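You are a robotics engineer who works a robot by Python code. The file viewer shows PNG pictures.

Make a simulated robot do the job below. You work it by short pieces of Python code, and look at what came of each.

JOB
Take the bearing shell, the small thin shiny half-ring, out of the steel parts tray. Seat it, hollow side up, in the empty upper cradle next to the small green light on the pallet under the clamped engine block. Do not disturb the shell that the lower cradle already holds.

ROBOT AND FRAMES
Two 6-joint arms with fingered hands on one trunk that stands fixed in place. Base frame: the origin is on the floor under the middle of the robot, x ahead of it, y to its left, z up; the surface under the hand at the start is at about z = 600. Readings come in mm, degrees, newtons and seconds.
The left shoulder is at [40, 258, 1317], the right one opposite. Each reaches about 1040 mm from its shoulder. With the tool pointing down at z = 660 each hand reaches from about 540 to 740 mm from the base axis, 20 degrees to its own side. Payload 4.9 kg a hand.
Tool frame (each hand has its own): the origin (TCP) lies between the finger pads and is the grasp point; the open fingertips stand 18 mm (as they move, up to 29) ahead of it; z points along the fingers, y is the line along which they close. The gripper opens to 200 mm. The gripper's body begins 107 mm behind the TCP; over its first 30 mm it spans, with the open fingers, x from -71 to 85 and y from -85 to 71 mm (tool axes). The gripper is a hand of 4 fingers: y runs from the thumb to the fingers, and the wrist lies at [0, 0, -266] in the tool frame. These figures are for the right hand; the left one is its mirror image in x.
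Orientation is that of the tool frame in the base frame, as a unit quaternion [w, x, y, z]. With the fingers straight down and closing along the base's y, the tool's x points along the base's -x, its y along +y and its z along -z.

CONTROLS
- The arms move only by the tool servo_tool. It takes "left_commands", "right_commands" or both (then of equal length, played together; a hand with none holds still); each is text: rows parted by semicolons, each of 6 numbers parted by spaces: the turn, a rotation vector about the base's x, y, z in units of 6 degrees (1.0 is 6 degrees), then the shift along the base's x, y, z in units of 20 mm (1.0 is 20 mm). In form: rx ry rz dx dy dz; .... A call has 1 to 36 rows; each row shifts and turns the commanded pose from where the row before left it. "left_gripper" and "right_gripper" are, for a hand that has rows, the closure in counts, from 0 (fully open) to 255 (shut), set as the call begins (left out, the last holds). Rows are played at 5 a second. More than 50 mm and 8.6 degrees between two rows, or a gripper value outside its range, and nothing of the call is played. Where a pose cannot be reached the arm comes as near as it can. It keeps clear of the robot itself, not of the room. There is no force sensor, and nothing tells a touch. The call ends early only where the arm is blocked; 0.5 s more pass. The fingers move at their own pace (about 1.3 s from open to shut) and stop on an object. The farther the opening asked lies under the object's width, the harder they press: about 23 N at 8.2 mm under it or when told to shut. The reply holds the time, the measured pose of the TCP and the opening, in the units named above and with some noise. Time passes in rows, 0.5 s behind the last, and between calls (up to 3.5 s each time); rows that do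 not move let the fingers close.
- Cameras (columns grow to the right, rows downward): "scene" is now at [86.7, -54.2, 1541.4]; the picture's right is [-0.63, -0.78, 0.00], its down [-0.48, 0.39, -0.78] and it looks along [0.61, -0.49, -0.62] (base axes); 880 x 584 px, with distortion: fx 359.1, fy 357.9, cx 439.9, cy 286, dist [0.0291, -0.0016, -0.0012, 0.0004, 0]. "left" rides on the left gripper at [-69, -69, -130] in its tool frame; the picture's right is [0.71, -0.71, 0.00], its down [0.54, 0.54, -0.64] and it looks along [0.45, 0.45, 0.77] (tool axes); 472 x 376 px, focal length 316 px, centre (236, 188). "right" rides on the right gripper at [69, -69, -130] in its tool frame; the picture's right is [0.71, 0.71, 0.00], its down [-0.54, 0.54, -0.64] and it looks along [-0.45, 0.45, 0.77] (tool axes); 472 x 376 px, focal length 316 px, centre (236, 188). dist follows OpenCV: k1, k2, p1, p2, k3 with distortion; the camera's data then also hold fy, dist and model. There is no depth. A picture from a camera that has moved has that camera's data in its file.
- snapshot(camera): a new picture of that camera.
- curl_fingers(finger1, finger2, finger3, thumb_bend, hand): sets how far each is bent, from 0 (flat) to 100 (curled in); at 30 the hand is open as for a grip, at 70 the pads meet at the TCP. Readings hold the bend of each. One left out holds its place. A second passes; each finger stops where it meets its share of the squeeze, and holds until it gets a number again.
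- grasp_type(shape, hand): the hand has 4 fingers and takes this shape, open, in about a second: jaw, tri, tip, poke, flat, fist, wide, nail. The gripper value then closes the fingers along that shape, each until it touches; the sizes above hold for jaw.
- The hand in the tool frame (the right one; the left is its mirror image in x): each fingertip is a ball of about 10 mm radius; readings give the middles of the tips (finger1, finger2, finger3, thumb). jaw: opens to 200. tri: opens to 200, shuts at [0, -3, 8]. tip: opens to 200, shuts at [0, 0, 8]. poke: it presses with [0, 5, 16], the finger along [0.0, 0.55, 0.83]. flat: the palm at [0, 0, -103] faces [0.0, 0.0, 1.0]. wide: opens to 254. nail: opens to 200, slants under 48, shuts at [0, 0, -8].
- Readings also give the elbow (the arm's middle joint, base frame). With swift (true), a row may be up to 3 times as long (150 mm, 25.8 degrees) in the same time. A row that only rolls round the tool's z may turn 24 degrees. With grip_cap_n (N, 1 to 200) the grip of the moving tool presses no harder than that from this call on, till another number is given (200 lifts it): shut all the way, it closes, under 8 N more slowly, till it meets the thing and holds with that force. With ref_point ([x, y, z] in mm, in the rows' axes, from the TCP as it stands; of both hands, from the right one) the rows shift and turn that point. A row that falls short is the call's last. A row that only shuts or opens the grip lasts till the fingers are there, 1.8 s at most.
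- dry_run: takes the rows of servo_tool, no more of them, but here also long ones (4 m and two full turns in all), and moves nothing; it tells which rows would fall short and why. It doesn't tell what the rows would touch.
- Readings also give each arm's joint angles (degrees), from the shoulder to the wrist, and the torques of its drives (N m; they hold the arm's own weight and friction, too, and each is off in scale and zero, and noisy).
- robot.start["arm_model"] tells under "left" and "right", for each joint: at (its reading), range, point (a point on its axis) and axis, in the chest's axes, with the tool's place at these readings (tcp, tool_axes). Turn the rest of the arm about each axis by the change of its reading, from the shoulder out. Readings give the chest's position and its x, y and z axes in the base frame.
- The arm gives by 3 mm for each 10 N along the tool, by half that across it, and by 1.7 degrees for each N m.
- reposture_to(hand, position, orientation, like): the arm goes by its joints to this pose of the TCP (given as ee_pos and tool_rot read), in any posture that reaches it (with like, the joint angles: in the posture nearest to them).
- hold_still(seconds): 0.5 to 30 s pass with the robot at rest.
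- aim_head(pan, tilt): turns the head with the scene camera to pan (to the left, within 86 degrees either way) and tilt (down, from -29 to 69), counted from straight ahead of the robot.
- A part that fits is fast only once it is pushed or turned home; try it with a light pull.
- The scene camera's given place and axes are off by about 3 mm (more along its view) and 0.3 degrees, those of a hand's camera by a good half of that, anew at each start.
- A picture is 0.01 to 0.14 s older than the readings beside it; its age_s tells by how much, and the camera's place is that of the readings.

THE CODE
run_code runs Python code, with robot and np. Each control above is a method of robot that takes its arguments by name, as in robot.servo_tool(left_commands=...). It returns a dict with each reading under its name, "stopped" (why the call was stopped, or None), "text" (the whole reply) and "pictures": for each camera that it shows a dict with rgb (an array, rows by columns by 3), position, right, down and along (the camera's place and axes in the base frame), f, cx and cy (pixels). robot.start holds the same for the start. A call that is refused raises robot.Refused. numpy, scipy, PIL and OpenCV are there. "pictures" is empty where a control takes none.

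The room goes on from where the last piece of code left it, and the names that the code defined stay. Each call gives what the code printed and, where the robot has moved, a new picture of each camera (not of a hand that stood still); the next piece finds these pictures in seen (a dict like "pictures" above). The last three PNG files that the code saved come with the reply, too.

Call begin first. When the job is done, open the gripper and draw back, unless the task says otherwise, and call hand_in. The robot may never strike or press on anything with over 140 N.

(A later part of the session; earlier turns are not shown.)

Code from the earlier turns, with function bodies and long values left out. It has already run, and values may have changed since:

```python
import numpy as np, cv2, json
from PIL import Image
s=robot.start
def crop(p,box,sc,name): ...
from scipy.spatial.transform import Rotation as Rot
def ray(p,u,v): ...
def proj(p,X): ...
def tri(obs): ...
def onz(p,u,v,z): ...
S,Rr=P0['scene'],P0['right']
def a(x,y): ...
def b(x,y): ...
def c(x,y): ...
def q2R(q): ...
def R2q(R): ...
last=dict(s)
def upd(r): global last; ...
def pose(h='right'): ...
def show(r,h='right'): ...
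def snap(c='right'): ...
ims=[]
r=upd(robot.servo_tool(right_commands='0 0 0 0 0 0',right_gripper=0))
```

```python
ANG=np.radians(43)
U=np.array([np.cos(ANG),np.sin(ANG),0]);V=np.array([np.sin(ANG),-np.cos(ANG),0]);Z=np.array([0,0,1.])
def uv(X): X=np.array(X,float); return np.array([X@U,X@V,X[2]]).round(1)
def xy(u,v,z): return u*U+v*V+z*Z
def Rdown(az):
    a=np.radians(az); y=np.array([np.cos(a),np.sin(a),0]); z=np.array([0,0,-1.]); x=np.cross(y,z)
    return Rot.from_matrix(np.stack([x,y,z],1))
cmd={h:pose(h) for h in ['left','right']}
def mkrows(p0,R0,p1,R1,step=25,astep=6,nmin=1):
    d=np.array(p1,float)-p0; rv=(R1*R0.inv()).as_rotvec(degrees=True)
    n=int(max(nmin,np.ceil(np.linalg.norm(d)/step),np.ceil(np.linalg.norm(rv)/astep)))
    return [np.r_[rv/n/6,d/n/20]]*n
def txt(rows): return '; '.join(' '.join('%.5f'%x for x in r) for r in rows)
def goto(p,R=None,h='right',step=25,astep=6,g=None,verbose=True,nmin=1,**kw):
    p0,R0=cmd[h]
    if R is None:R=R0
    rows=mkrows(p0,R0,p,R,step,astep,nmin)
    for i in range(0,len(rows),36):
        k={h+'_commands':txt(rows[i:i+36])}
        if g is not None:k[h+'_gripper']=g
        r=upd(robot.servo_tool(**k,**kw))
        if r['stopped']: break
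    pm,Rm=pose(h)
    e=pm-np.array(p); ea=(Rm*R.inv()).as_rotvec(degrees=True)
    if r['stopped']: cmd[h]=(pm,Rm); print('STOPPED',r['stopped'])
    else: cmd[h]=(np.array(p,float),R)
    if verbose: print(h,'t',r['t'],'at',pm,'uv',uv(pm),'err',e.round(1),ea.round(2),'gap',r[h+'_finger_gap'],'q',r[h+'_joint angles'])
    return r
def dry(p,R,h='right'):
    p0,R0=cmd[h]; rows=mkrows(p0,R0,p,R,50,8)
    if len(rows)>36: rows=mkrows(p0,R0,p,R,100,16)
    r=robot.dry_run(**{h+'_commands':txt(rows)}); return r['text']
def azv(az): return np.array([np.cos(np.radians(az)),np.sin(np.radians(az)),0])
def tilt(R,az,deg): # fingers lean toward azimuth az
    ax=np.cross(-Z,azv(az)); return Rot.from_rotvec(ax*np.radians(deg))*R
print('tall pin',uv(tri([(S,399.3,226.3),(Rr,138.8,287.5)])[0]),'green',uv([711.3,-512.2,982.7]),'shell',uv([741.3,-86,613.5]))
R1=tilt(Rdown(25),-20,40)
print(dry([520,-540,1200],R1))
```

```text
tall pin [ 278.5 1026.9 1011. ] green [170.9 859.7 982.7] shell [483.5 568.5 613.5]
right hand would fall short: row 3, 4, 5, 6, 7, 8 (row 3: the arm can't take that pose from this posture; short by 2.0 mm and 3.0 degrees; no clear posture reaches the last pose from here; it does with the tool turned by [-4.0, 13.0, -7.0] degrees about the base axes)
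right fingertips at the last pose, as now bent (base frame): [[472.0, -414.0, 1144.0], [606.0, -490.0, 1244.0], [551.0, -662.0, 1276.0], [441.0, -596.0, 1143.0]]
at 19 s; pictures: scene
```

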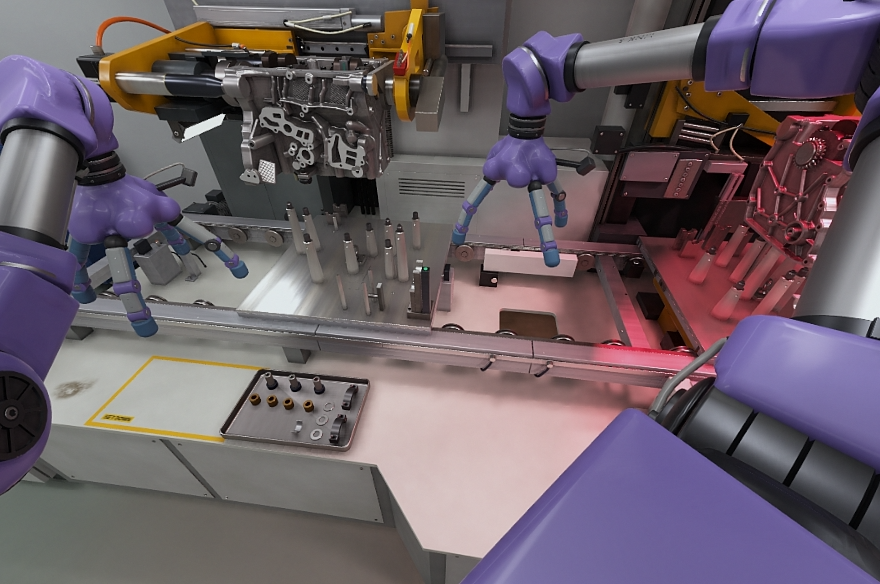

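```python
from scipy.optimize import least_squares
AM=s['arm_model']; CH=np.array([0,0,1317.3])
def fk(q,h='right',pts=False):
    m=AM[h]; Rc=np.eye(3); t=np.zeros(3); P=[]
    for i in range(7):
        ax=np.array(m['axis'][i]); pt=np.array(m['point'][i])
        P.append(Rc@pt+t+CH)
        if np.linalg.norm(ax)<.5: continue
        Ri=Rot.from_rotvec(ax/np.linalg.norm(ax)*np.radians(q[i]-m['at'][i])).as_matrix()
        t=t+Rc@(pt-Ri@pt); Rc=Rc@Ri
    p=Rc@np.array(m['tcp'])+t+CH; R=Rot.from_matrix(Rc@np.array(m['tool_axes']).T)
    return (p,R,np.array(P)) if pts else (p,R)
IDX=[0,1,3,4,5,6]
def ik(p,R,q0=None,h='right'):
    if q0 is None:q0=last[h+'_joint angles']
    rg=np.array(AM[h]['range'])[IDX]
    def f(x):
        q=np.zeros(7);q[IDX]=x;pp,RR=fk(q,h)
        return np.r_[pp-p,(RR*R.inv()).as_rotvec()*300]
    x0=np.clip(np.array(q0)[IDX],rg[:,0]+.1,rg[:,1]-.1)
    o=least_squares(f,x0,bounds=(rg[:,0],rg[:,1]),max_nfev=60)
    q=np.zeros(7);q[IDX]=o.x;return q.round(1),round(float(np.linalg.norm(o.fun)),1)
def ikpath(p0,R0,p1,R1,q0,h='right',n=8):
    rv=(R1*R0.inv()).as_rotvec(); q=q0; worst=0
    for k in range(1,n+1):
        q,e=ik(p0+(np.array(p1)-p0)*k/n,Rot.from_rotvec(rv*k/n)*R0,q,h); worst=max(worst,e)
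    return q,worst
print(fk(last['right_joint angles']))
p0,R0=cmd['right']; q0=last['right_joint angles']
for name,p in [('cradle',[742,-510,985]),('above',[700,-510,1100]),('shell',[741,-86,622]),('shell above',[741,-86,750])]:
    for az in [-47,0,43,90,133,180,223]:
        q,e=ikpath(p0,R0,np.array(p,float),Rdown(az),q0)
        print(name,az,q,e,'elbow',fk(q,pts=True)[2][3].round())
```

```text
(array([ 494.48643068, -562.16156847, 1186.38526163]), Rotation.from_matrix(array([[-9.31058910e-01,  3.64868331e-01,  6.37787765e-04],
                            [ 3.64868369e-01,  9.31059112e-01, -6.08162252e-05],
                            [-6.16008024e-04,  1.76085093e-04, -9.99999795e-01]])))
cradle -47 [-65.1 147.    0.   52.5 -18.6  68.3 172. ] 98.4 elbow [ 338. -461. 1419.]
cradle 0 [-57.1 147.    0.   66.2 -26.   55.3 143.2] 83.7 elbow [ 321. -461. 1460.]
cradle 43 [-57.1 147.    0.   66.2 -26.   55.3 100.2] 83.7 elbow [ 321. -461. 1460.]
cradle 90 [-57.1 147.    0.   66.2 -26.   55.3  53.2] 83.7 elbow [ 321. -461. 1460.]
cradle 133 [-57.1 147.    0.   66.2 -26.   55.3  10.2] 83.8 elbow [ 321. -461. 1460.]
cradle 180 [-57.1 147.    0.   66.2 -26.   55.3 -36.8] 83.8 elbow [ 321. -461. 1460.]
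cradle 223 [-57.1 147.    0.   66.2 -26.   55.3 -79.8] 83.8 elbow [ 321. -461. 1460.]
above -47 [-54.  147.    0.   53.5 -32.8  84.1 172. ] 83.4 elbow [ 312. -461. 1475.]
above 0 [-44.1 147.    0.   71.1 -39.   67.4 147.2] 55.1 elbow [ 281. -461. 1519.]
above 43 [-44.1 147.    0.   71.  -39.   67.4 104.2] 55.1 elbow [ 281. -461. 1519.]
above 90 [-44.1 147.    0.   71.  -39.   67.4  57.2] 55.2 elbow [ 281. -461. 1519.]
above 133 [-44.1 147.    0.   71.  -39.   67.4  14.2] 55.2 elbow [ 281. -461. 1519.]
above 180 [-44.1 147.    0.   71.  -39.   67.4 -32.8] 55.3 elbow [ 281. -461. 1519.]
above 223 [-44.1 147.    0.   71.1 -39.   67.4 -75.8] 55.3 elbow [ 281. -461. 1519.]
shell -47 [-66.  147.    0.  103.5  78.3  19.9 108.5] 395.5 elbow [ 339. -461. 1415.]
shell 0 [-66.  147.    0.  103.5  78.3  19.9  61.5] 395.5 elbow [ 339. -461. 1415.]
shell 43 [-66.  147.    0.  103.5  78.3  19.9  18.5] 395.4 elbow [ 339. -461. 1415.]
shell 90 [-66.  147.    0.  103.5  78.3  19.9 -28.5] 395.5 elbow [ 339. -461. 1415.]
shell 133 [-66.  147.    0.  103.5  78.3  19.9 -71.5] 395.5 elbow [ 339. -461. 1415.]
shell 180 [ -66.   147.     0.   103.5   78.3   19.9 -118.5] 395.5 elbow [ 339. -461. 1415.]
shell 223 [ -66.   147.     0.   103.5   78.3   19.9 -161.5] 395.5 elbow [ 339. -461. 1415.]
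shell above -47 [-59.8 147.    0.  105.4  67.1  19.3 121.6] 349.6 elbow [ 327. -461. 1446.]
shell above 0 [-59.8 147.    0.  105.4  67.1  19.3  74.6] 349.5 elbow [ 327. -461. 1446.]
shell above 43 [-59.8 147.    0.  105.4  67.1  19.3  31.6] 349.5 elbow [ 327. -461. 1446.]
shell above 90 [-59.8 147.    0.  105.4  67.1  19.3 -15.4] 349.5 elbow [ 327. -461. 1446.]
shell above 133 [-59.8 147.    0.  105.4  67.1  19.3 -58.4] 349.5 elbow [ 327. -461. 1446.]
shell above 180 [ -59.8  147.     0.   105.4   67.1   19.3 -105.4] 349.6 elbow [ 327. -461. 1446.]
shell above 223 [ -59.8  147.     0.   105.4   67.1   19.3 -148.4] 349.6 elbow [ 327. -461. 1446.]
at 19 s; pictures: none, as the robot has not moved
```

```python
rng=np.random.default_rng(0)
def allik(p,R,h='right',n=30):
    rg=np.array(AM[h]['range']); sols=[]; best=1e9
    for k in range(n):
        q0=rg[:,0]+rng.random(7)*(rg[:,1]-rg[:,0])
        q,e=ik(np.array(p,float),R,q0,h); best=min(best,e)
        if e<1 and not any(np.abs(q-x).max()<2 for x in sols): sols.append(q)
    return sols,best
import time;t0=time.time()
for h in ['right','left']:
  for name,p in [('cradle',[742,-510,985]),('above',[700,-510,1100]),('shell',[741,-86,622]),('shell above',[741,-86,750]),('now',[495,-562,1186])]:
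    sols,best=allik(p,Rdown(43),h,20)
    print(h,name,best)
    for q in sols: print('    ',q,'elbow',fk(q,h,pts=True)[2][3].round())
print(time.time()-t0)
```

```text
right cradle 0.0
     [ 63.2  21.    0.   39.  142.5 130.2  73.2] elbow [ 366. -392. 1189.]
     [  63.2   21.     0.    39.    56.7 -130.1  -12.5] elbow [ 366. -392. 1189.]
right above 15.3
right shell 53.4
right shell above 6.5
right now 0.0
     [ -8.  122.9   0.   96.3 -86.2  94.  114.2] elbow [ 101. -571. 1513.]
left cradle 362.3
left above 364.6
left shell 95.1
left shell above 51.0
left now 454.8
35.620965003967285
at 19 s; pictures: none, as the robot has not moved
```

```python
for nm,(pa,ti) in {'a':(25,30),'b':(-70,25),'c':(-25,10)}.items():
    r=upd(robot.aim_head(pan=pa,tilt=ti)); p=snap('scene'); Image.fromarray(p['rgb']).save(nm+'.png'); globals()['S'+nm]=p
    print(p['position'])
r=upd(robot.aim_head(pan=-25,tilt=42))
```

```text
[ 102.    38.2 1554.7]
[  51.5  -86.6 1562.7]
[ 104.3  -39.3 1587.1]
at 25 s; pictures: scene, a.png, b.png, c.png
```

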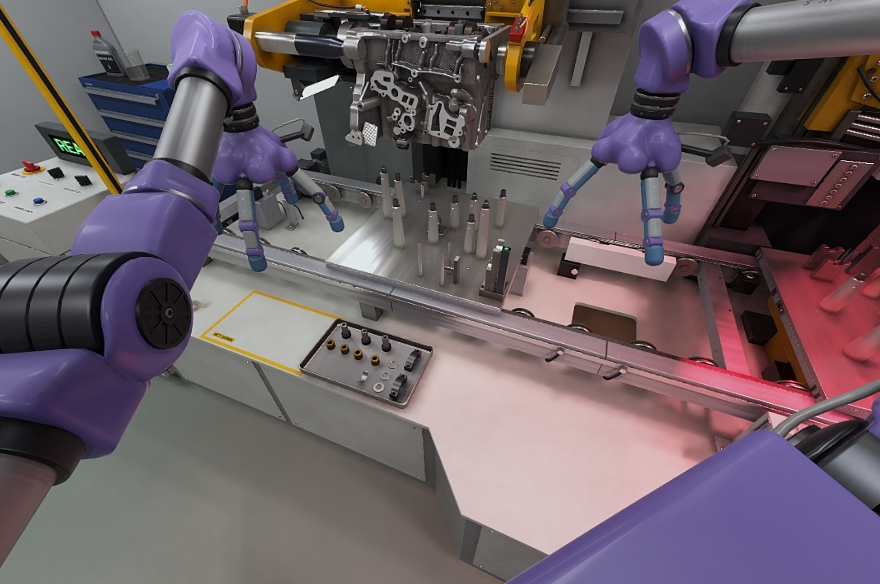

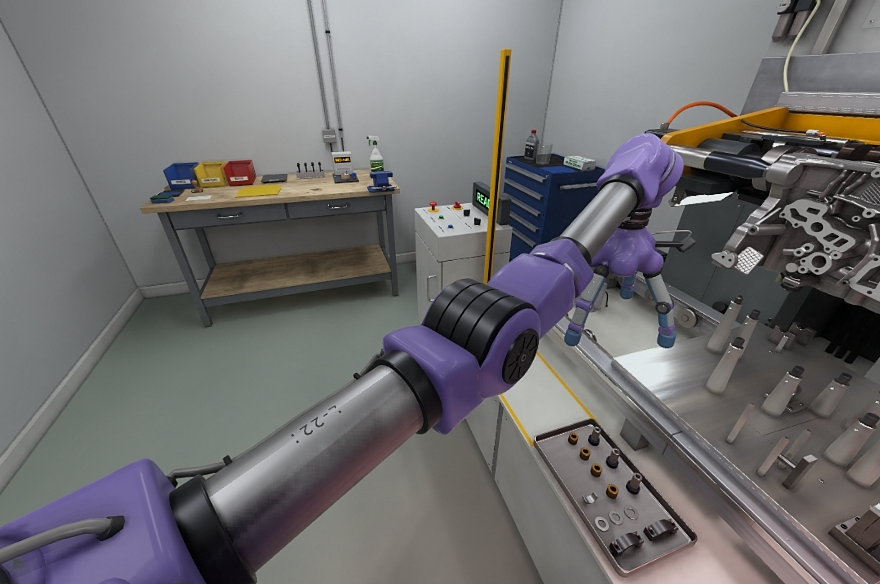

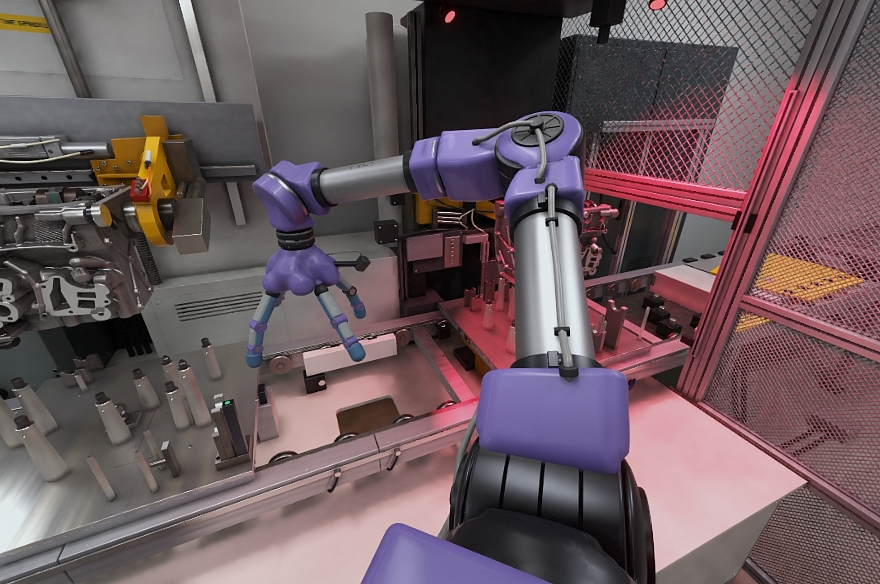

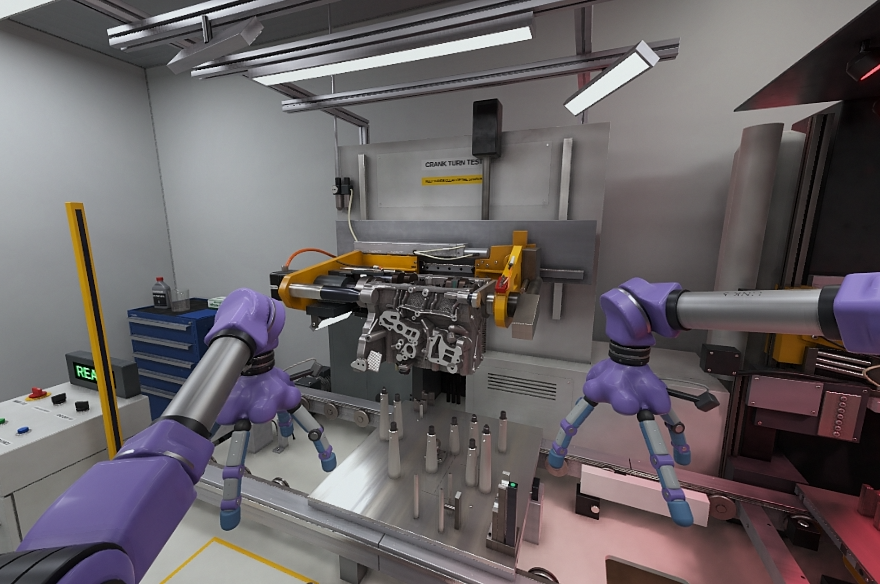

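```python
pL,RL=cmd['left']
print(dry([640,400,1167],RL,'left'))
for t in [24,28,32]:
  for name,p in [('shell',[741,-86,622]),('shell up',[700,-120,800]),('mid',[650,-330,1080]),('above',[742,-510,1060]),('cradle',[742,-510,985])]:
    sols,best=allik(p,tilt(Rdown(133),43,t),'right',8)
    print(t,name,best)
    for q in sols: print('    ',q,'elbow',fk(q,pts=True)[2][3].round())
```

```text
left hand would fall short: row 1, 2, 3, 4, 5, 6, 7, 8, 9 (row 1: joint 5 at its end (1 is at the shoulder); short by 9.0 mm and 0.0 degrees; no clear posture reaches the last pose from here; it does with the tool turned by [-11.0, -28.0, 0.0] degrees about the base axes)
left fingertips at the last pose, as now bent (base frame): [[743.0, 360.0, 1160.0], [680.0, 503.0, 1159.0], [538.0, 440.0, 1159.0], [600.0, 298.0, 1160.0]]
24 shell 1.5
24 shell up 0.0
     [ 24.8  -7.4   0.   76.6 157.9 100.2  18.5] elbow [ 225. -210.  995.]
     [  24.8   -7.4    0.    76.6   39.7 -100.2  -99.7] elbow [ 225. -210.  995.]
24 mid 0.0
     [  36.4   25.1    0.    99.   107.6 -151.6  -55.3] elbow [ 267. -416. 1065.]
     [ 36.4  25.1   0.   99.  161.2 151.6  -1.7] elbow [ 267. -416. 1065.]
24 above 0.0
     [  53.7   32.5    0.    59.1   88.2 -128.7  -97.5] elbow [ 313. -459. 1157.]
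24 cradle 7.5
28 shell 0.0
     [  41.4   -6.6    0.    22.2   31.6  -50.3 -127.5] elbow [ 310. -215. 1061.]
28 shell up 0.0
     [  22.6   -6.3    0.    78.8   41.7  -96.3 -102.3] elbow [ 213. -217.  987.]
28 mid 0.0
     [  33.8   28.4    0.   100.8  103.9 -140.3  -62.8] elbow [ 250. -436. 1063.]
28 above 26.3
28 cradle 0.0
     [-64.  146.4   0.   58.6   3.1  55.  -10.8] elbow [ 334. -465. 1424.]
     [  45.9   33.6    0.    58.6   85.8 -114.1 -108.4] elbow [ 286. -465. 1124.]
32 shell 0.0
     [  37.6   -5.9    0.    27.5   36.2  -49.5 -131.5] elbow [ 292. -220. 1043.]
32 shell up 0.0
     [  20.5   -5.1    0.    80.7   44.   -92.2 -105. ] elbow [ 201. -225.  981.]
32 mid 0.0
     [  31.    31.7    0.   102.4  101.7 -130.   -68.8] elbow [ 232. -454. 1062.]
32 above 0.0
     [-55.  143.6   0.   62.4  -0.9  57.8  -9.8] elbow [ 305. -480. 1463.]
32 cradle 0.0
     [-63.8 144.6   0.   59.8   8.4  54.1 -15.8] elbow [ 327. -474. 1422.]
     [  43.6   35.4    0.    59.8   89.1 -110.  -110.8] elbow [ 274. -474. 1120.]
at 25 s; pictures: scene
```

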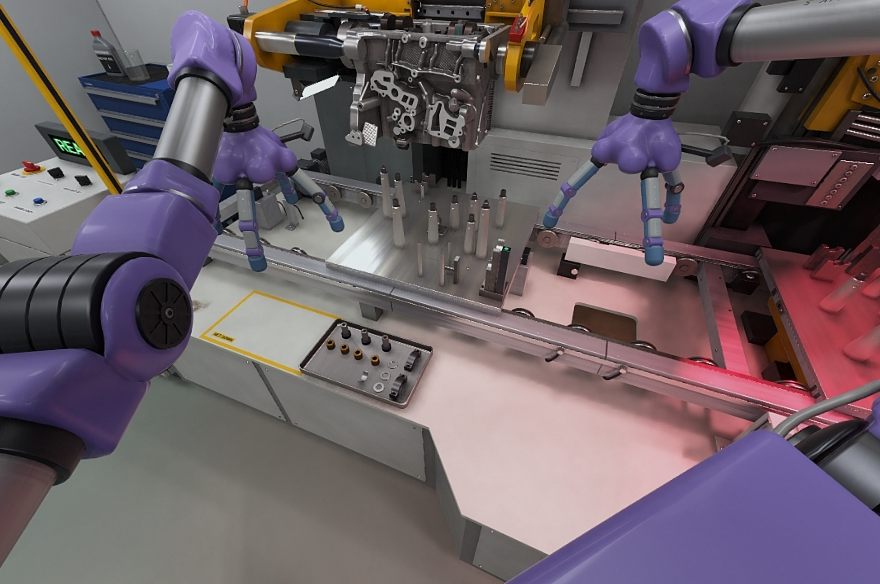

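```python
RLp=tilt(RL,10,28)
tx=dry([760,380,1150],RLp,'left'); print(tx)
if 'fall short' not in tx:
    goto([760,380,1150],RLp,'left')
# joint-space paths for the right arm
def jpath(qa,qb,h='right',n=10):
    for k in range(n+1):
        q=np.array(qa)+(np.array(qb)-np.array(qa))*k/n
        p,R,P=fk(q,h,True); print(k,'tcp',uv(p).round(),'z',R.as_matrix()[:,2].round(2),'wrist',uv(P[5]).round(),'elbow',uv(P[3]).round())
qa=last['right_joint angles']
Rm=tilt(Rdown(133),43,28)
qb,e=ik(np.array([600,-400,1120.]),Rm,[33.8,28.4,0,100.8,103.9,-140.3,-62.8]); print(qb,e)
jpath(qa,qb)
```

```text
left hand would fall short: row 2, 3, 4, 5, 6, 7, 8 (row 2: joint 5, 6 at its end (1 is at the shoulder); short by 31.0 mm and 2.0 degrees; another posture of the arm reaches the last pose)
left fingertips at the last pose, as now bent (base frame): [[855.0, 338.0, 1188.0], [797.0, 481.0, 1170.0], [672.0, 422.0, 1099.0], [730.0, 279.0, 1117.0]]
[  29.7   48.6    0.   104.9  117.2 -130.1  -65.6] 0.0
0 tcp [ -22.  748. 1186.] z [ 0. -0. -1.] wrist [ -22.  748. 1452.] elbow [-317.  486. 1512.]
1 tcp [  83.  750. 1204.] z [ 0.34  0.33 -0.88] wrist [ -43.  752. 1438.] elbow [-345.  493. 1474.]
2 tcp [ 162.  770. 1275.] z [ 0.65  0.52 -0.56] wrist [ -58.  754. 1422.] elbow [-365.  499. 1432.]
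3 tcp [ 189.  816. 1362.] z [ 0.86  0.48 -0.17] wrist [ -65.  754. 1406.] elbow [-376.  504. 1387.]
4 tcp [ 164.  882. 1417.] z [0.97 0.24 0.1 ] wrist [ -66.  752. 1389.] elbow [-379.  509. 1341.]
5 tcp [ 118.  943. 1410.] z [ 0.99 -0.08  0.13] wrist [ -60.  749. 1374.] elbow [-373.  514. 1296.]
6 tcp [  86.  972. 1344.] z [ 0.96 -0.28 -0.07] wrist [ -48.  744. 1362.] elbow [-359.  518. 1252.]
7 tcp [  87.  952. 1252.] z [ 0.88 -0.29 -0.38] wrist [ -31.  737. 1353.] elbow [-336.  522. 1211.]
8 tcp [ 114.  884. 1173.] z [ 0.74 -0.11 -0.66] wrist [ -10.  728. 1349.] elbow [-306.  524. 1175.]
9 tcp [ 145.  791. 1130.] z [ 0.55  0.13 -0.82] wrist [  15.  716. 1349.] elbow [-270.  525. 1144.]
10 tcp [ 166.  702. 1120.] z [ 0.34  0.32 -0.88] wrist [  41.  702. 1354.] elbow [-227.  524. 1119.]
at 25 s; pictures: scene
```

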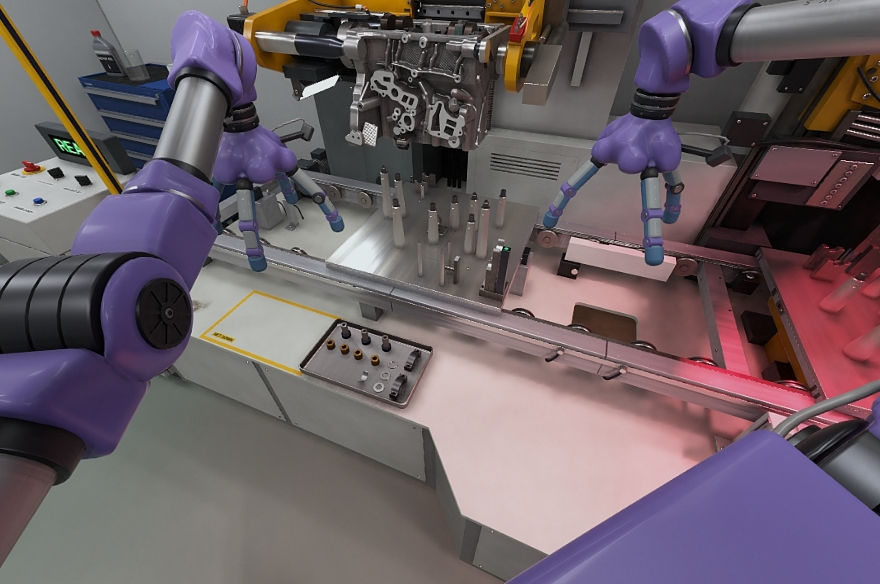

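```python
def jrows(qa,qb,h,n):
    rows=[];p0,R0=cmd[h]; pa,Ra=fk(qa,h); off=p0-pa; Roff=R0*Ra.inv()
    for k in range(1,n+1):
        q=np.array(qa)+(np.array(qb)-np.array(qa))*k/n
        p,R=fk(q,h);p=p+off;R=Roff*R
        rows.append(np.r_[(R*R0.inv()).as_rotvec(degrees=True)/6,(p-p0)/20]);p0,R0=p,R
    return rows,p0,R0
qL=np.array(last['left_joint angles']); qLb=qL.copy(); qLb[1]=14; qLb[0]=75; qLb[3]=35; qLb[5]=125
jpath(qL,qLb,'left',4)
rows,pe,Re=jrows(qL,qLb,'left',18); print(pe); print(robot.dry_run(left_commands=txt(rows))['text'])
W=[qa,[-5,105,0,118,-75,65,70],[0,85,0,125,-40,15,40],[5,70,0,122,50,-25,0],[18,50,0,112,90,-85,-35],[28,36,0,104,102,-128,-62]]
for a_,b_ in zip(W[:-1],W[1:]): jpath(a_,b_,n=3); print()
```

```text
0 tcp [ 556.  511. 1168.] z [ 0. -0. -1.] wrist [ 556.  511. 1433.] elbow [ 378.  171. 1324.]
1 tcp [ 669.  451. 1148.] z [ 0.05  0.05 -1.  ] wrist [ 651.  452. 1414.] elbow [ 424.  142. 1305.]
2 tcp [ 772.  372. 1131.] z [ 0.08  0.12 -0.99] wrist [ 734.  382. 1394.] elbow [ 465.  106. 1287.]
3 tcp [ 863.  275. 1118.] z [ 0.09  0.22 -0.97] wrist [ 804.  300. 1376.] elbow [ 500.   64. 1270.]
4 tcp [ 937.  164. 1114.] z [ 0.09  0.33 -0.94] wrist [ 860.  212. 1363.] elbow [ 529.   17. 1255.]
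[ 796.82515824  519.17294808 1112.95197535]
every row is in reach
left fingertips at the last pose, as now bent (base frame): [[907.0, 524.0, 1117.0], [792.0, 625.0, 1142.0], [688.0, 519.0, 1094.0], [803.0, 418.0, 1070.0]]
0 tcp [ -22.  748. 1186.] z [ 0. -0. -1.] wrist [ -22.  748. 1452.] elbow [-317.  486. 1512.]
1 tcp [  26.  708. 1143.] z [ 0.08  0.14 -0.99] wrist [ -14.  720. 1406.] elbow [-335.  496. 1480.]
2 tcp [  79.  655. 1117.] z [ 0.15  0.29 -0.94] wrist [  -4.  684. 1367.] elbow [-351.  503. 1446.]
3 tcp [ 131.  593. 1109.] z [ 0.22  0.46 -0.86] wrist [   6.  643. 1338.] elbow [-363.  508. 1411.]

0 tcp [ 131.  593. 1109.] z [ 0.22  0.46 -0.86] wrist [   6.  643. 1338.] elbow [-363.  508. 1411.]
1 tcp [ 202.  574. 1154.] z [ 0.4   0.66 -0.64] wrist [   6.  630. 1323.] elbow [-372.  510. 1369.]
2 tcp [ 253.  570. 1217.] z [ 0.56  0.75 -0.36] wrist [   8.  615. 1311.] elbow [-377.  511. 1327.]
3 tcp [ 277.  585. 1284.] z [ 0.69  0.72 -0.07] wrist [  12.  599. 1302.] elbow [-376.  510. 1285.]

0 tcp [ 277.  585. 1284.] z [ 0.69  0.72 -0.07] wrist [  12.  599. 1302.] elbow [-376.  510. 1285.]
1 tcp [ 274.  640. 1329.] z [0.81 0.57 0.12] wrist [  13.  604. 1298.] elbow [-372.  508. 1253.]
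2 tcp [ 264.  698. 1320.] z [0.91 0.4  0.11] wrist [  15.  610. 1292.] elbow [-365.  506. 1223.]
3 tcp [ 262.  718. 1269.] z [ 0.94  0.34 -0.07] wrist [  18.  614. 1286.] elbow [-354.  502. 1193.]

0 tcp [ 262.  718. 1269.] z [ 0.94  0.34 -0.07] wrist [  18.  614. 1286.] elbow [-354.  502. 1193.]
1 tcp [ 248.  751. 1215.] z [ 0.93  0.25 -0.28] wrist [  23.  632. 1288.] elbow [-331.  500. 1157.]
2 tcp [ 242.  746. 1160.] z [ 0.83  0.27 -0.48] wrist [  32.  648. 1289.] elbow [-301.  499. 1126.]
3 tcp [ 242.  713. 1118.] z [ 0.67  0.36 -0.64] wrist [  45.  662. 1290.] elbow [-265.  497. 1099.]

0 tcp [ 242.  713. 1118.] z [ 0.67  0.36 -0.64] wrist [  45.  662. 1290.] elbow [-265.  497. 1099.]
1 tcp [ 234.  706. 1096.] z [ 0.57  0.36 -0.74] wrist [  58.  671. 1291.] elbow [-236.  496. 1085.]
2 tcp [ 227.  698. 1078.] z [ 0.47  0.34 -0.81] wrist [  73.  680. 1294.] elbow [-204.  495. 1074.]
3 tcp [ 222.  692. 1066.] z [ 0.38  0.32 -0.87] wrist [  91.  686. 1297.] elbow [-172.  493. 1066.]
at 25 s; pictures: scene
```

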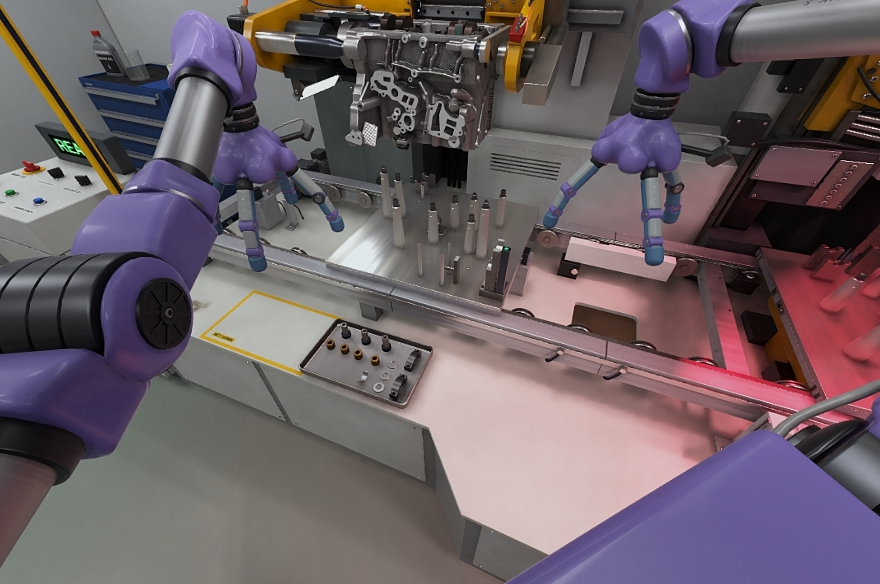

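```python
crop(Sa,(485,35,525,75),12,'a.png'); crop(Sc,(55,190,95,230),12,'b.png')
print(tri([(Sa,505.5,49.5),(Sc,75,203)]))
print('estop',tri([(Sa,433,203),(Sc,37,390)]))
```

```text
(array([1661. ,  497.4, 1641.6]), [0.8, 0.8])
estop (array([-1584.2,  -795.1,  2149. ]), [20.9, 20.9])
at 25 s; pictures: a.png, b.png
```

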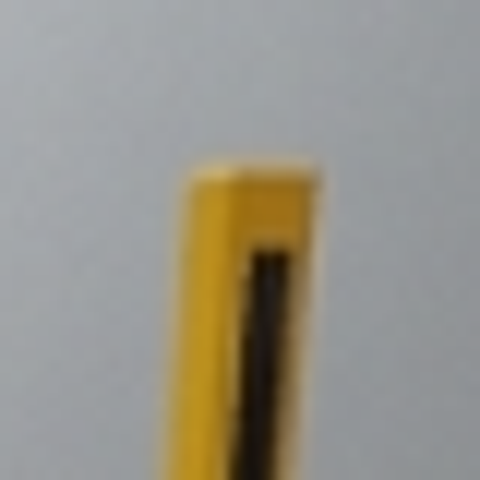

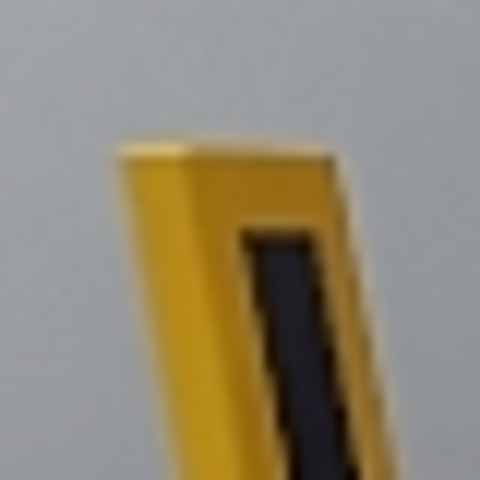

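```python
r=upd(robot.servo_tool(left_commands=txt(rows))); show(r,'left'); cmd['left']=pose('left')
def repos(q,h='right'):
    p,R=fk(q,h)
    r=upd(robot.reposture_to(hand=h,position=[float(x) for x in p],orientation=[float(x) for x in R2q(R)],like=[float(x) for x in q]))
    cmd[h]=(p,R) if not r['stopped'] else pose(h)
    print('t',r['t'],r['stopped'],'want',np.round(q),'got',r[h+'_joint angles'],'uv',uv(r[h+'_ee_pos']),'err',(pose(h)[0]-p).round(1)); return r
r=repos(W[1])
r=repos(W[2])
```

```text
t 29.5 stopped None pos [797.2, 520.5, 1112.6] rot [0.051, -0.019, 0.985, 0.166] gap 200.0 bend [30.0, 30.0, 30.0, 30.0]
  tips [[-109.8, 1.2, 9.3], [0.0, 111.0, 7.7], [109.8, -0.9, 7.7], [0.6, -110.1, 7.2]]
  q [74.5, 14.2, 0.0, 36.0, 122.1, 125.4, -149.2] elbow [396.6, 351.5, 1251.8] tau [30.82, 1.79, 2.95, 13.68, -0.53, -1.05, -0.42]
t 31.1 None want [ -5 105   0 118 -75  65  70] got [-5.2, 105.5, 0.0, 118.0, -74.4, 64.6, 69.8] uv [ 132.   593.5 1108. ] err [ 0.8  0.6 -0.8]
t 33.4 None want [  0  85   0 125 -40  15  40] got [0.4, 84.1, 0.0, 125.0, -43.6, 15.5, 43.0] uv [ 277.8  585.5 1282.8] err [ 0.7  0.2 -0.7]
at 33 s; pictures: scene, right, left
```

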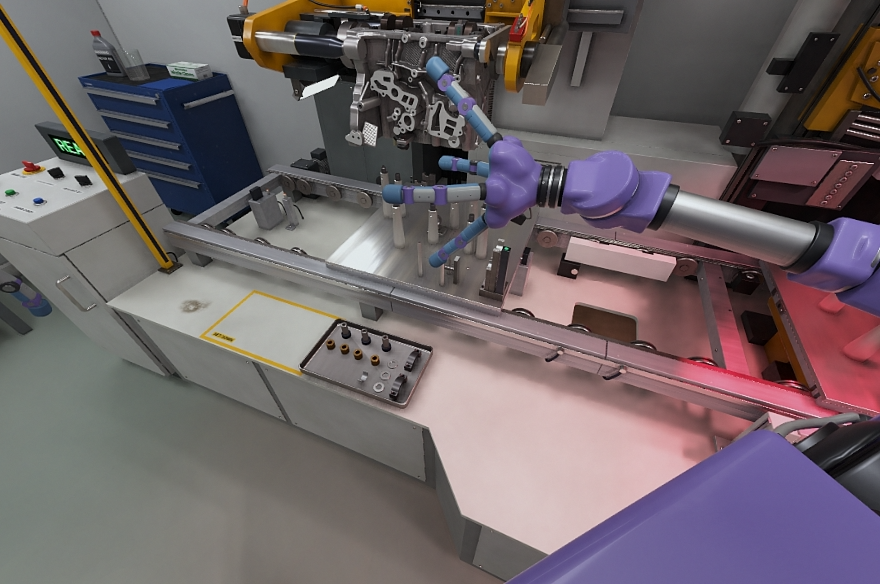

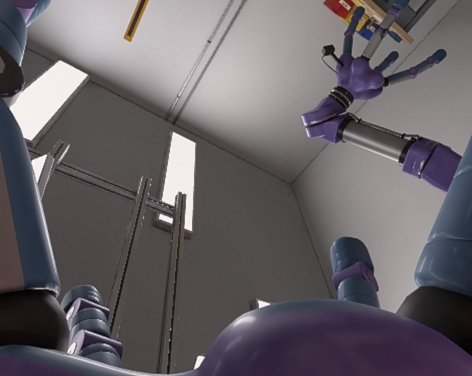

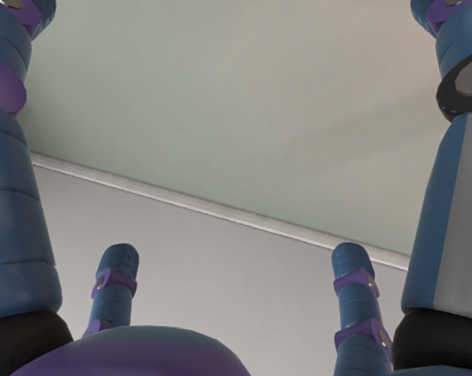

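```python
r=upd(robot.aim_head(pan=-25,tilt=25))
ims=[]
def hs():
    p=snap('scene'); c=proj(p,pose()[0]-60*pose()[1].as_matrix()[:,2])[0].astype(int)
    return np.array(Image.fromarray(p['rgb']).crop((c[0]-90,c[1]-110,c[0]+90,c[1]+110)).resize((450,550),Image.BICUBIC))
for args in [dict(finger1=100,finger2=30,finger3=0,thumb_bend=30),dict(finger1=100,finger2=30,finger3=100,thumb_bend=30),dict(finger1=100,finger2=60,finger3=100,thumb_bend=60)]:
    r=upd(robot.curl_fingers(hand='right',**args)); r=upd(robot.hold_still(seconds=1)); show(r); ims.append(hs())
for sh in ['poke','fist','wide']:
    r=upd(robot.grasp_type(shape=sh,hand='right')); r=upd(robot.hold_still(seconds=1)); show(r); ims.append(hs())
Image.fromarray(np.vstack([np.hstack(ims[:3]),np.hstack(ims[3:])])).save('a.png')
```

```text
t 36.8 stopped None pos [602.5, -238.6, 1283.0] rot [0.598, -0.212, 0.7, 0.329] gap 116.5 bend [44.0, 30.0, 0.0, 30.0]
  tips [[71.9, -0.2, 17.3], [0.2, 110.3, 8.3], [-150.2, 0.5, -17.2], [0.5, -111.0, 8.1]]
  q [0.3, 84.2, 0.0, 125.0, -43.1, 15.3, 42.6] elbow [72.9, -627.5, 1278.1] tau [16.19, 25.27, 1.65, 0.81, 0.36, -0.67, -0.15]
t 39.1 stopped None pos [602.4, -238.6, 1283.0] rot [0.598, -0.212, 0.7, 0.329] gap 102.9 bend [82.0, 30.0, 46.0, 31.0]
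  tips [[-10.7, -0.6, -16.3], [0.2, 110.3, 8.3], [-66.5, 0.4, 17.1], [-0.7, -114.4, 6.9]]
  q [0.3, 84.2, 0.0, 125.0, -43.1, 15.3, 42.6] elbow [72.9, -627.5, 1278.1] tau [16.09, 24.42, 1.64, 0.91, 0.39, -0.68, -0.13]
t 41.4 stopped None pos [602.5, -238.6, 1283.0] rot [0.598, -0.212, 0.7, 0.329] gap 63.3 bend [100.0, 59.0, 83.0, 60.0]
  tips [[-25.8, 0.2, -57.5], [0.1, 36.2, 8.4], [12.8, -0.3, -19.5], [0.1, -34.1, 7.9]]
  q [0.3, 84.2, 0.0, 125.0, -43.1, 15.3, 42.6] elbow [72.9, -627.5, 1278.1] tau [16.06, 24.54, 1.52, 0.83, 0.41, -0.67, -0.12]
t 44.0 stopped None pos [602.4, -238.5, 1283.0] rot [0.598, -0.212, 0.7, 0.329] gap 0.0 bend [75.0, 75.0, 75.0, 79.0]
  tips [[33.8, 0.3, -38.8], [-0.4, 33.6, -39.8], [-33.8, -0.1, -38.8], [-0.3, -1.7, 8.9]]
  q [0.3, 84.2, 0.0, 125.0, -43.1, 15.3, 42.6] elbow [72.9, -627.5, 1278.1] tau [15.99, 25.12, 1.67, 0.94, 0.44, -0.64, -0.08]
t 46.6 stopped None pos [602.4, -238.5, 1283.0] rot [0.597, -0.213, 0.7, 0.329] gap 0.0 bend [100.0, 94.0, 100.0, 100.0]
  tips [[-13.7, 4.2, -92.8], [11.9, -24.4, -43.3], [18.6, -2.6, -61.2], [-0.3, 5.8, -88.9]]
  q [0.3, 84.2, 0.0, 125.0, -43.1, 15.3, 42.6] elbow [72.9, -627.5, 1278.1] tau [16.11, 25.06, 1.54, 0.71, 0.41, -0.63, -0.12]
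t 48.5 stopped None pos [602.5, -238.6, 1283.0] rot [0.597, -0.213, 0.7, 0.329] gap 251.9 bend [12.0, 11.0, 11.0, 0.0]
  tips [[137.0, -0.1, -7.8], [-0.1, 138.8, -8.7], [-138.0, 0.2, -9.9], [0.0, -136.6, -12.0]]
  q [0.3, 84.2, 0.0, 125.0, -43.1, 15.3, 42.6] elbow [72.9, -627.5, 1278.1] tau [16.02, 24.58, 1.64, 0.96, 0.38, -0.68, -0.14]
at 49 s; pictures: scene, right, a.png
```

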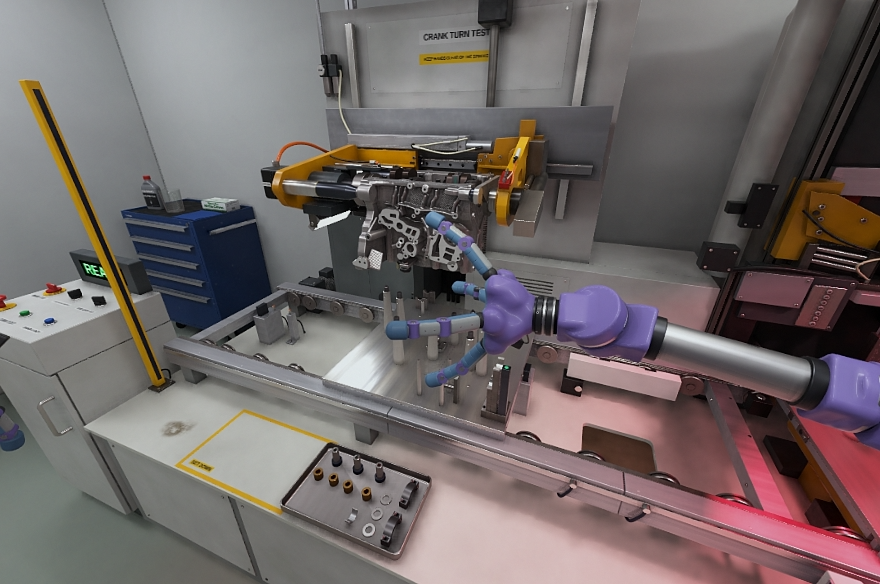

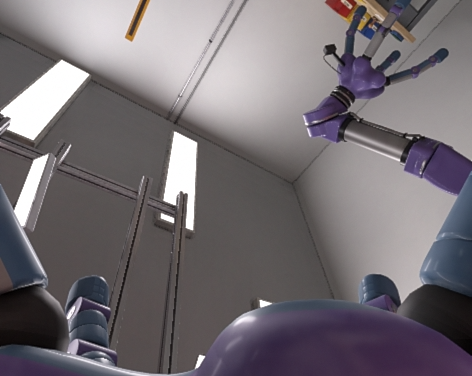

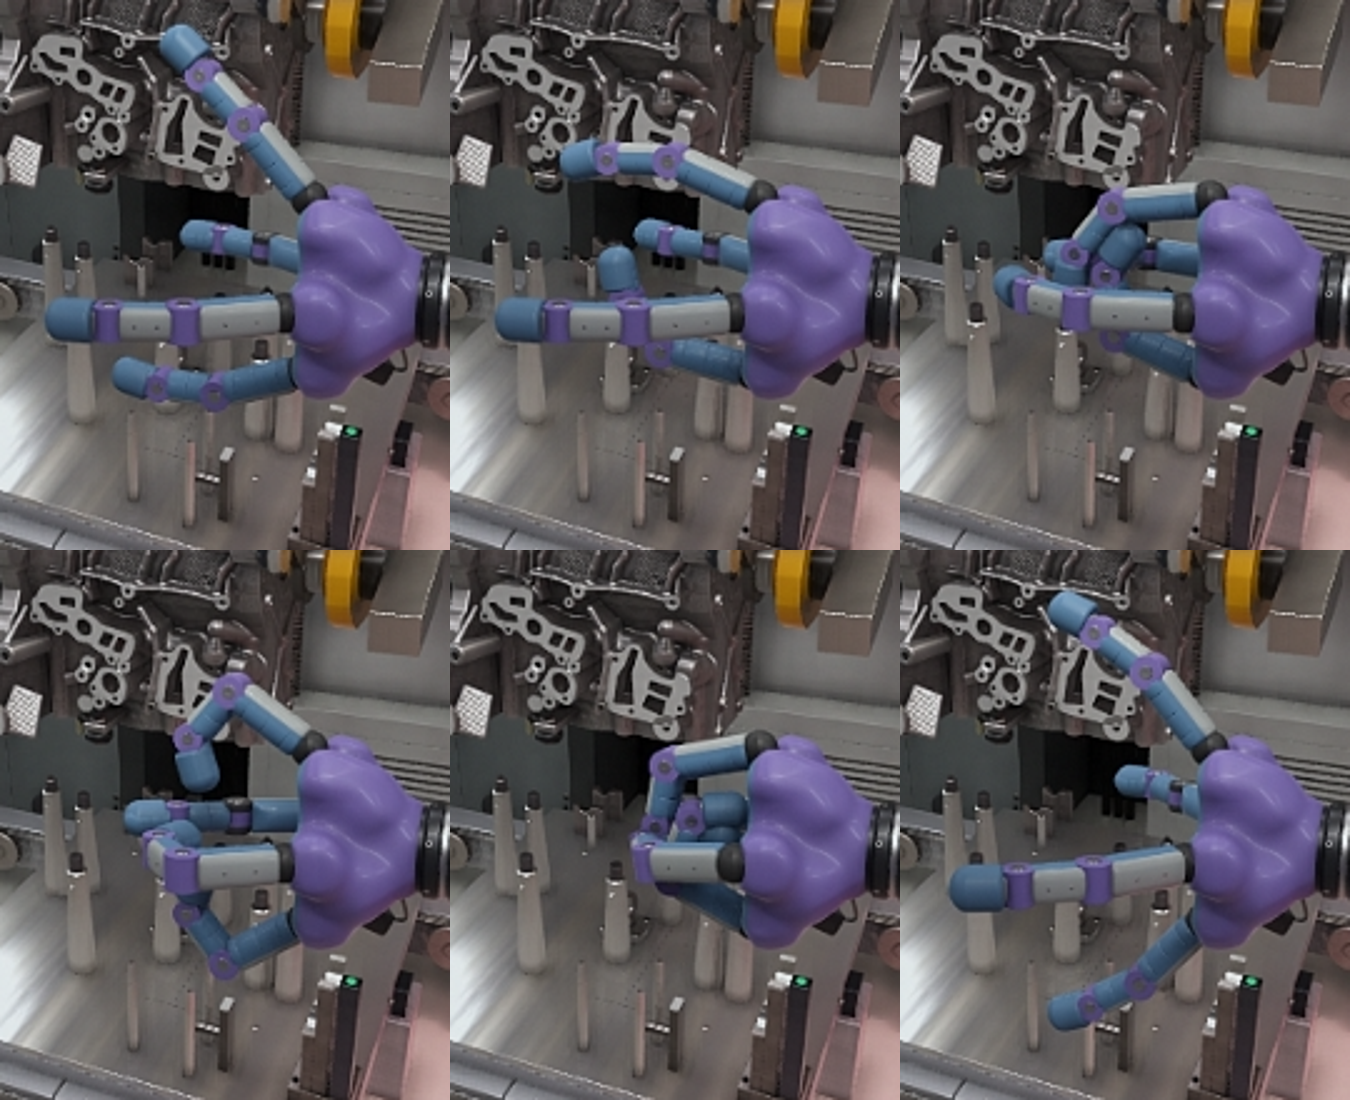

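```python
r=upd(robot.grasp_type(shape='jaw',hand='right'))
r=upd(robot.servo_tool(right_commands='0 0 0 0 0 0',right_gripper=200)); show(r)
W2=[last['right_joint angles'],[5,70,0,124,45,-25,40],[18,50,0,114,88,-85,85],[28,36,0,104,102,-128,118]]
for a_,b_ in zip(W2[:-1],W2[1:]): jpath(a_,b_,n=3); print()
r=repos(W2[1])
```

```text
t 52.7 stopped None pos [602.4, -238.5, 1283.0] rot [0.597, -0.213, 0.7, 0.329] gap 42.8 bend [62.0, 62.0, 62.0, 61.0]
  tips [[30.3, 0.2, 8.0], [0.3, 31.4, 7.5], [-30.5, -0.2, 8.6], [-0.3, -30.3, 7.4]]
  q [0.3, 84.2, 0.0, 125.0, -43.1, 15.3, 42.6] elbow [72.9, -627.5, 1278.1] tau [16.06, 24.76, 1.56, 0.98, 0.41, -0.69, -0.14]
0 tcp [ 278.  586. 1283.] z [ 0.7   0.71 -0.07] wrist [  13.  598. 1302.] elbow [-376.  510. 1280.]
1 tcp [ 276.  632. 1332.] z [0.8  0.58 0.13] wrist [  14.  600. 1298.] elbow [-371.  508. 1250.]
2 tcp [ 267.  684. 1328.] z [0.9  0.41 0.13] wrist [  17.  600. 1294.] elbow [-364.  506. 1221.]
3 tcp [ 265.  704. 1280.] z [ 0.94  0.34 -0.04] wrist [  21.  601. 1290.] elbow [-354.  502. 1193.]

0 tcp [ 265.  704. 1280.] z [ 0.94  0.34 -0.04] wrist [  21.  601. 1290.] elbow [-354.  502. 1193.]
1 tcp [ 251.  743. 1227.] z [ 0.94  0.24 -0.25] wrist [  26.  619. 1293.] elbow [-331.  500. 1157.]
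2 tcp [ 244.  741. 1171.] z [ 0.85  0.25 -0.46] wrist [  34.  636. 1295.] elbow [-301.  499. 1126.]
3 tcp [ 244.  708. 1128.] z [ 0.69  0.35 -0.63] wrist [  47.  650. 1296.] elbow [-265.  497. 1099.]

0 tcp [ 244.  708. 1128.] z [ 0.69  0.35 -0.63] wrist [  47.  650. 1296.] elbow [-265.  497. 1099.]
1 tcp [ 235.  704. 1102.] z [ 0.59  0.34 -0.73] wrist [  58.  664. 1296.] elbow [-236.  496. 1085.]
2 tcp [ 227.  698. 1081.] z [ 0.48  0.33 -0.81] wrist [  73.  676. 1296.] elbow [-204.  495. 1074.]
3 tcp [ 222.  692. 1066.] z [ 0.38  0.32 -0.87] wrist [  91.  686. 1297.] elbow [-172.  493. 1066.]

t 58.7 None want [  5  70   0 124  45 -25  40] got [5.0, 70.2, 0.0, 124.1, 44.7, -25.2, 40.5] uv [ 264.9  703.9 1280.8] err [-0.3 -0.1  1.1]
at 59 s; pictures: scene, right
```

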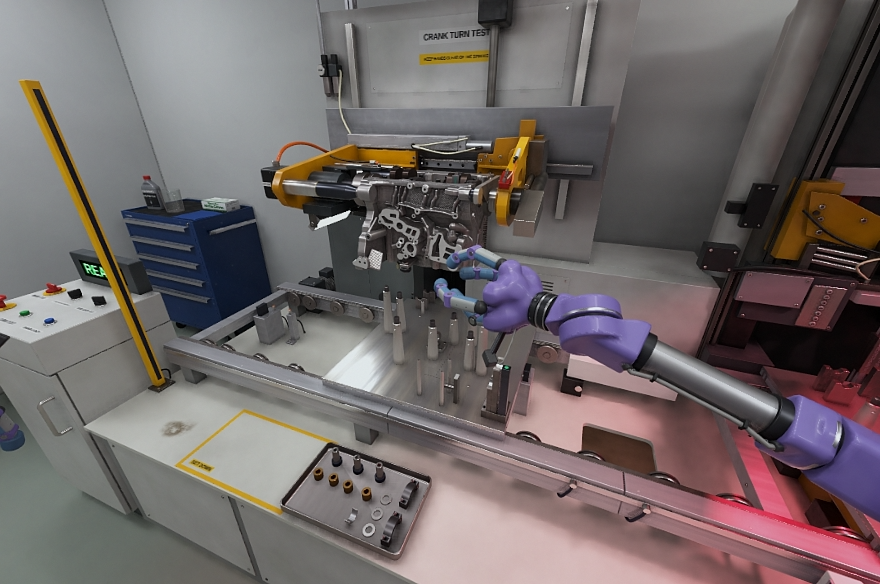

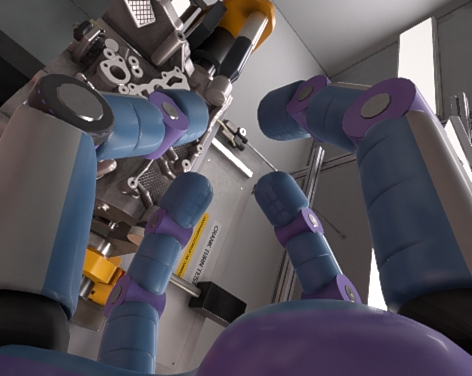

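```python
r=upd(robot.servo_tool(right_commands='0 0 0 0 0 0',right_gripper=40))
B1=snap(); 
r=upd(robot.servo_tool(right_commands='0 0 0 0 0 0',right_gripper=200))
r=repos(W2[2])
r=upd(robot.servo_tool(right_commands='0 0 0 0 0 0',right_gripper=40))
B2=snap()
crop(B1,(0,0,472,376),3,'a.png');crop(B2,(0,0,472,376),3,'b.png')
```

```text
t 65.8 None want [ 18  50   0 114  88 -85  85] got [17.9, 50.1, 0.0, 114.1, 88.0, -84.9, 84.9] uv [ 243.2  708.5 1126.6] err [-0.  -1.3 -1.1]
at 67 s; pictures: scene, right, a.png, b.png
```

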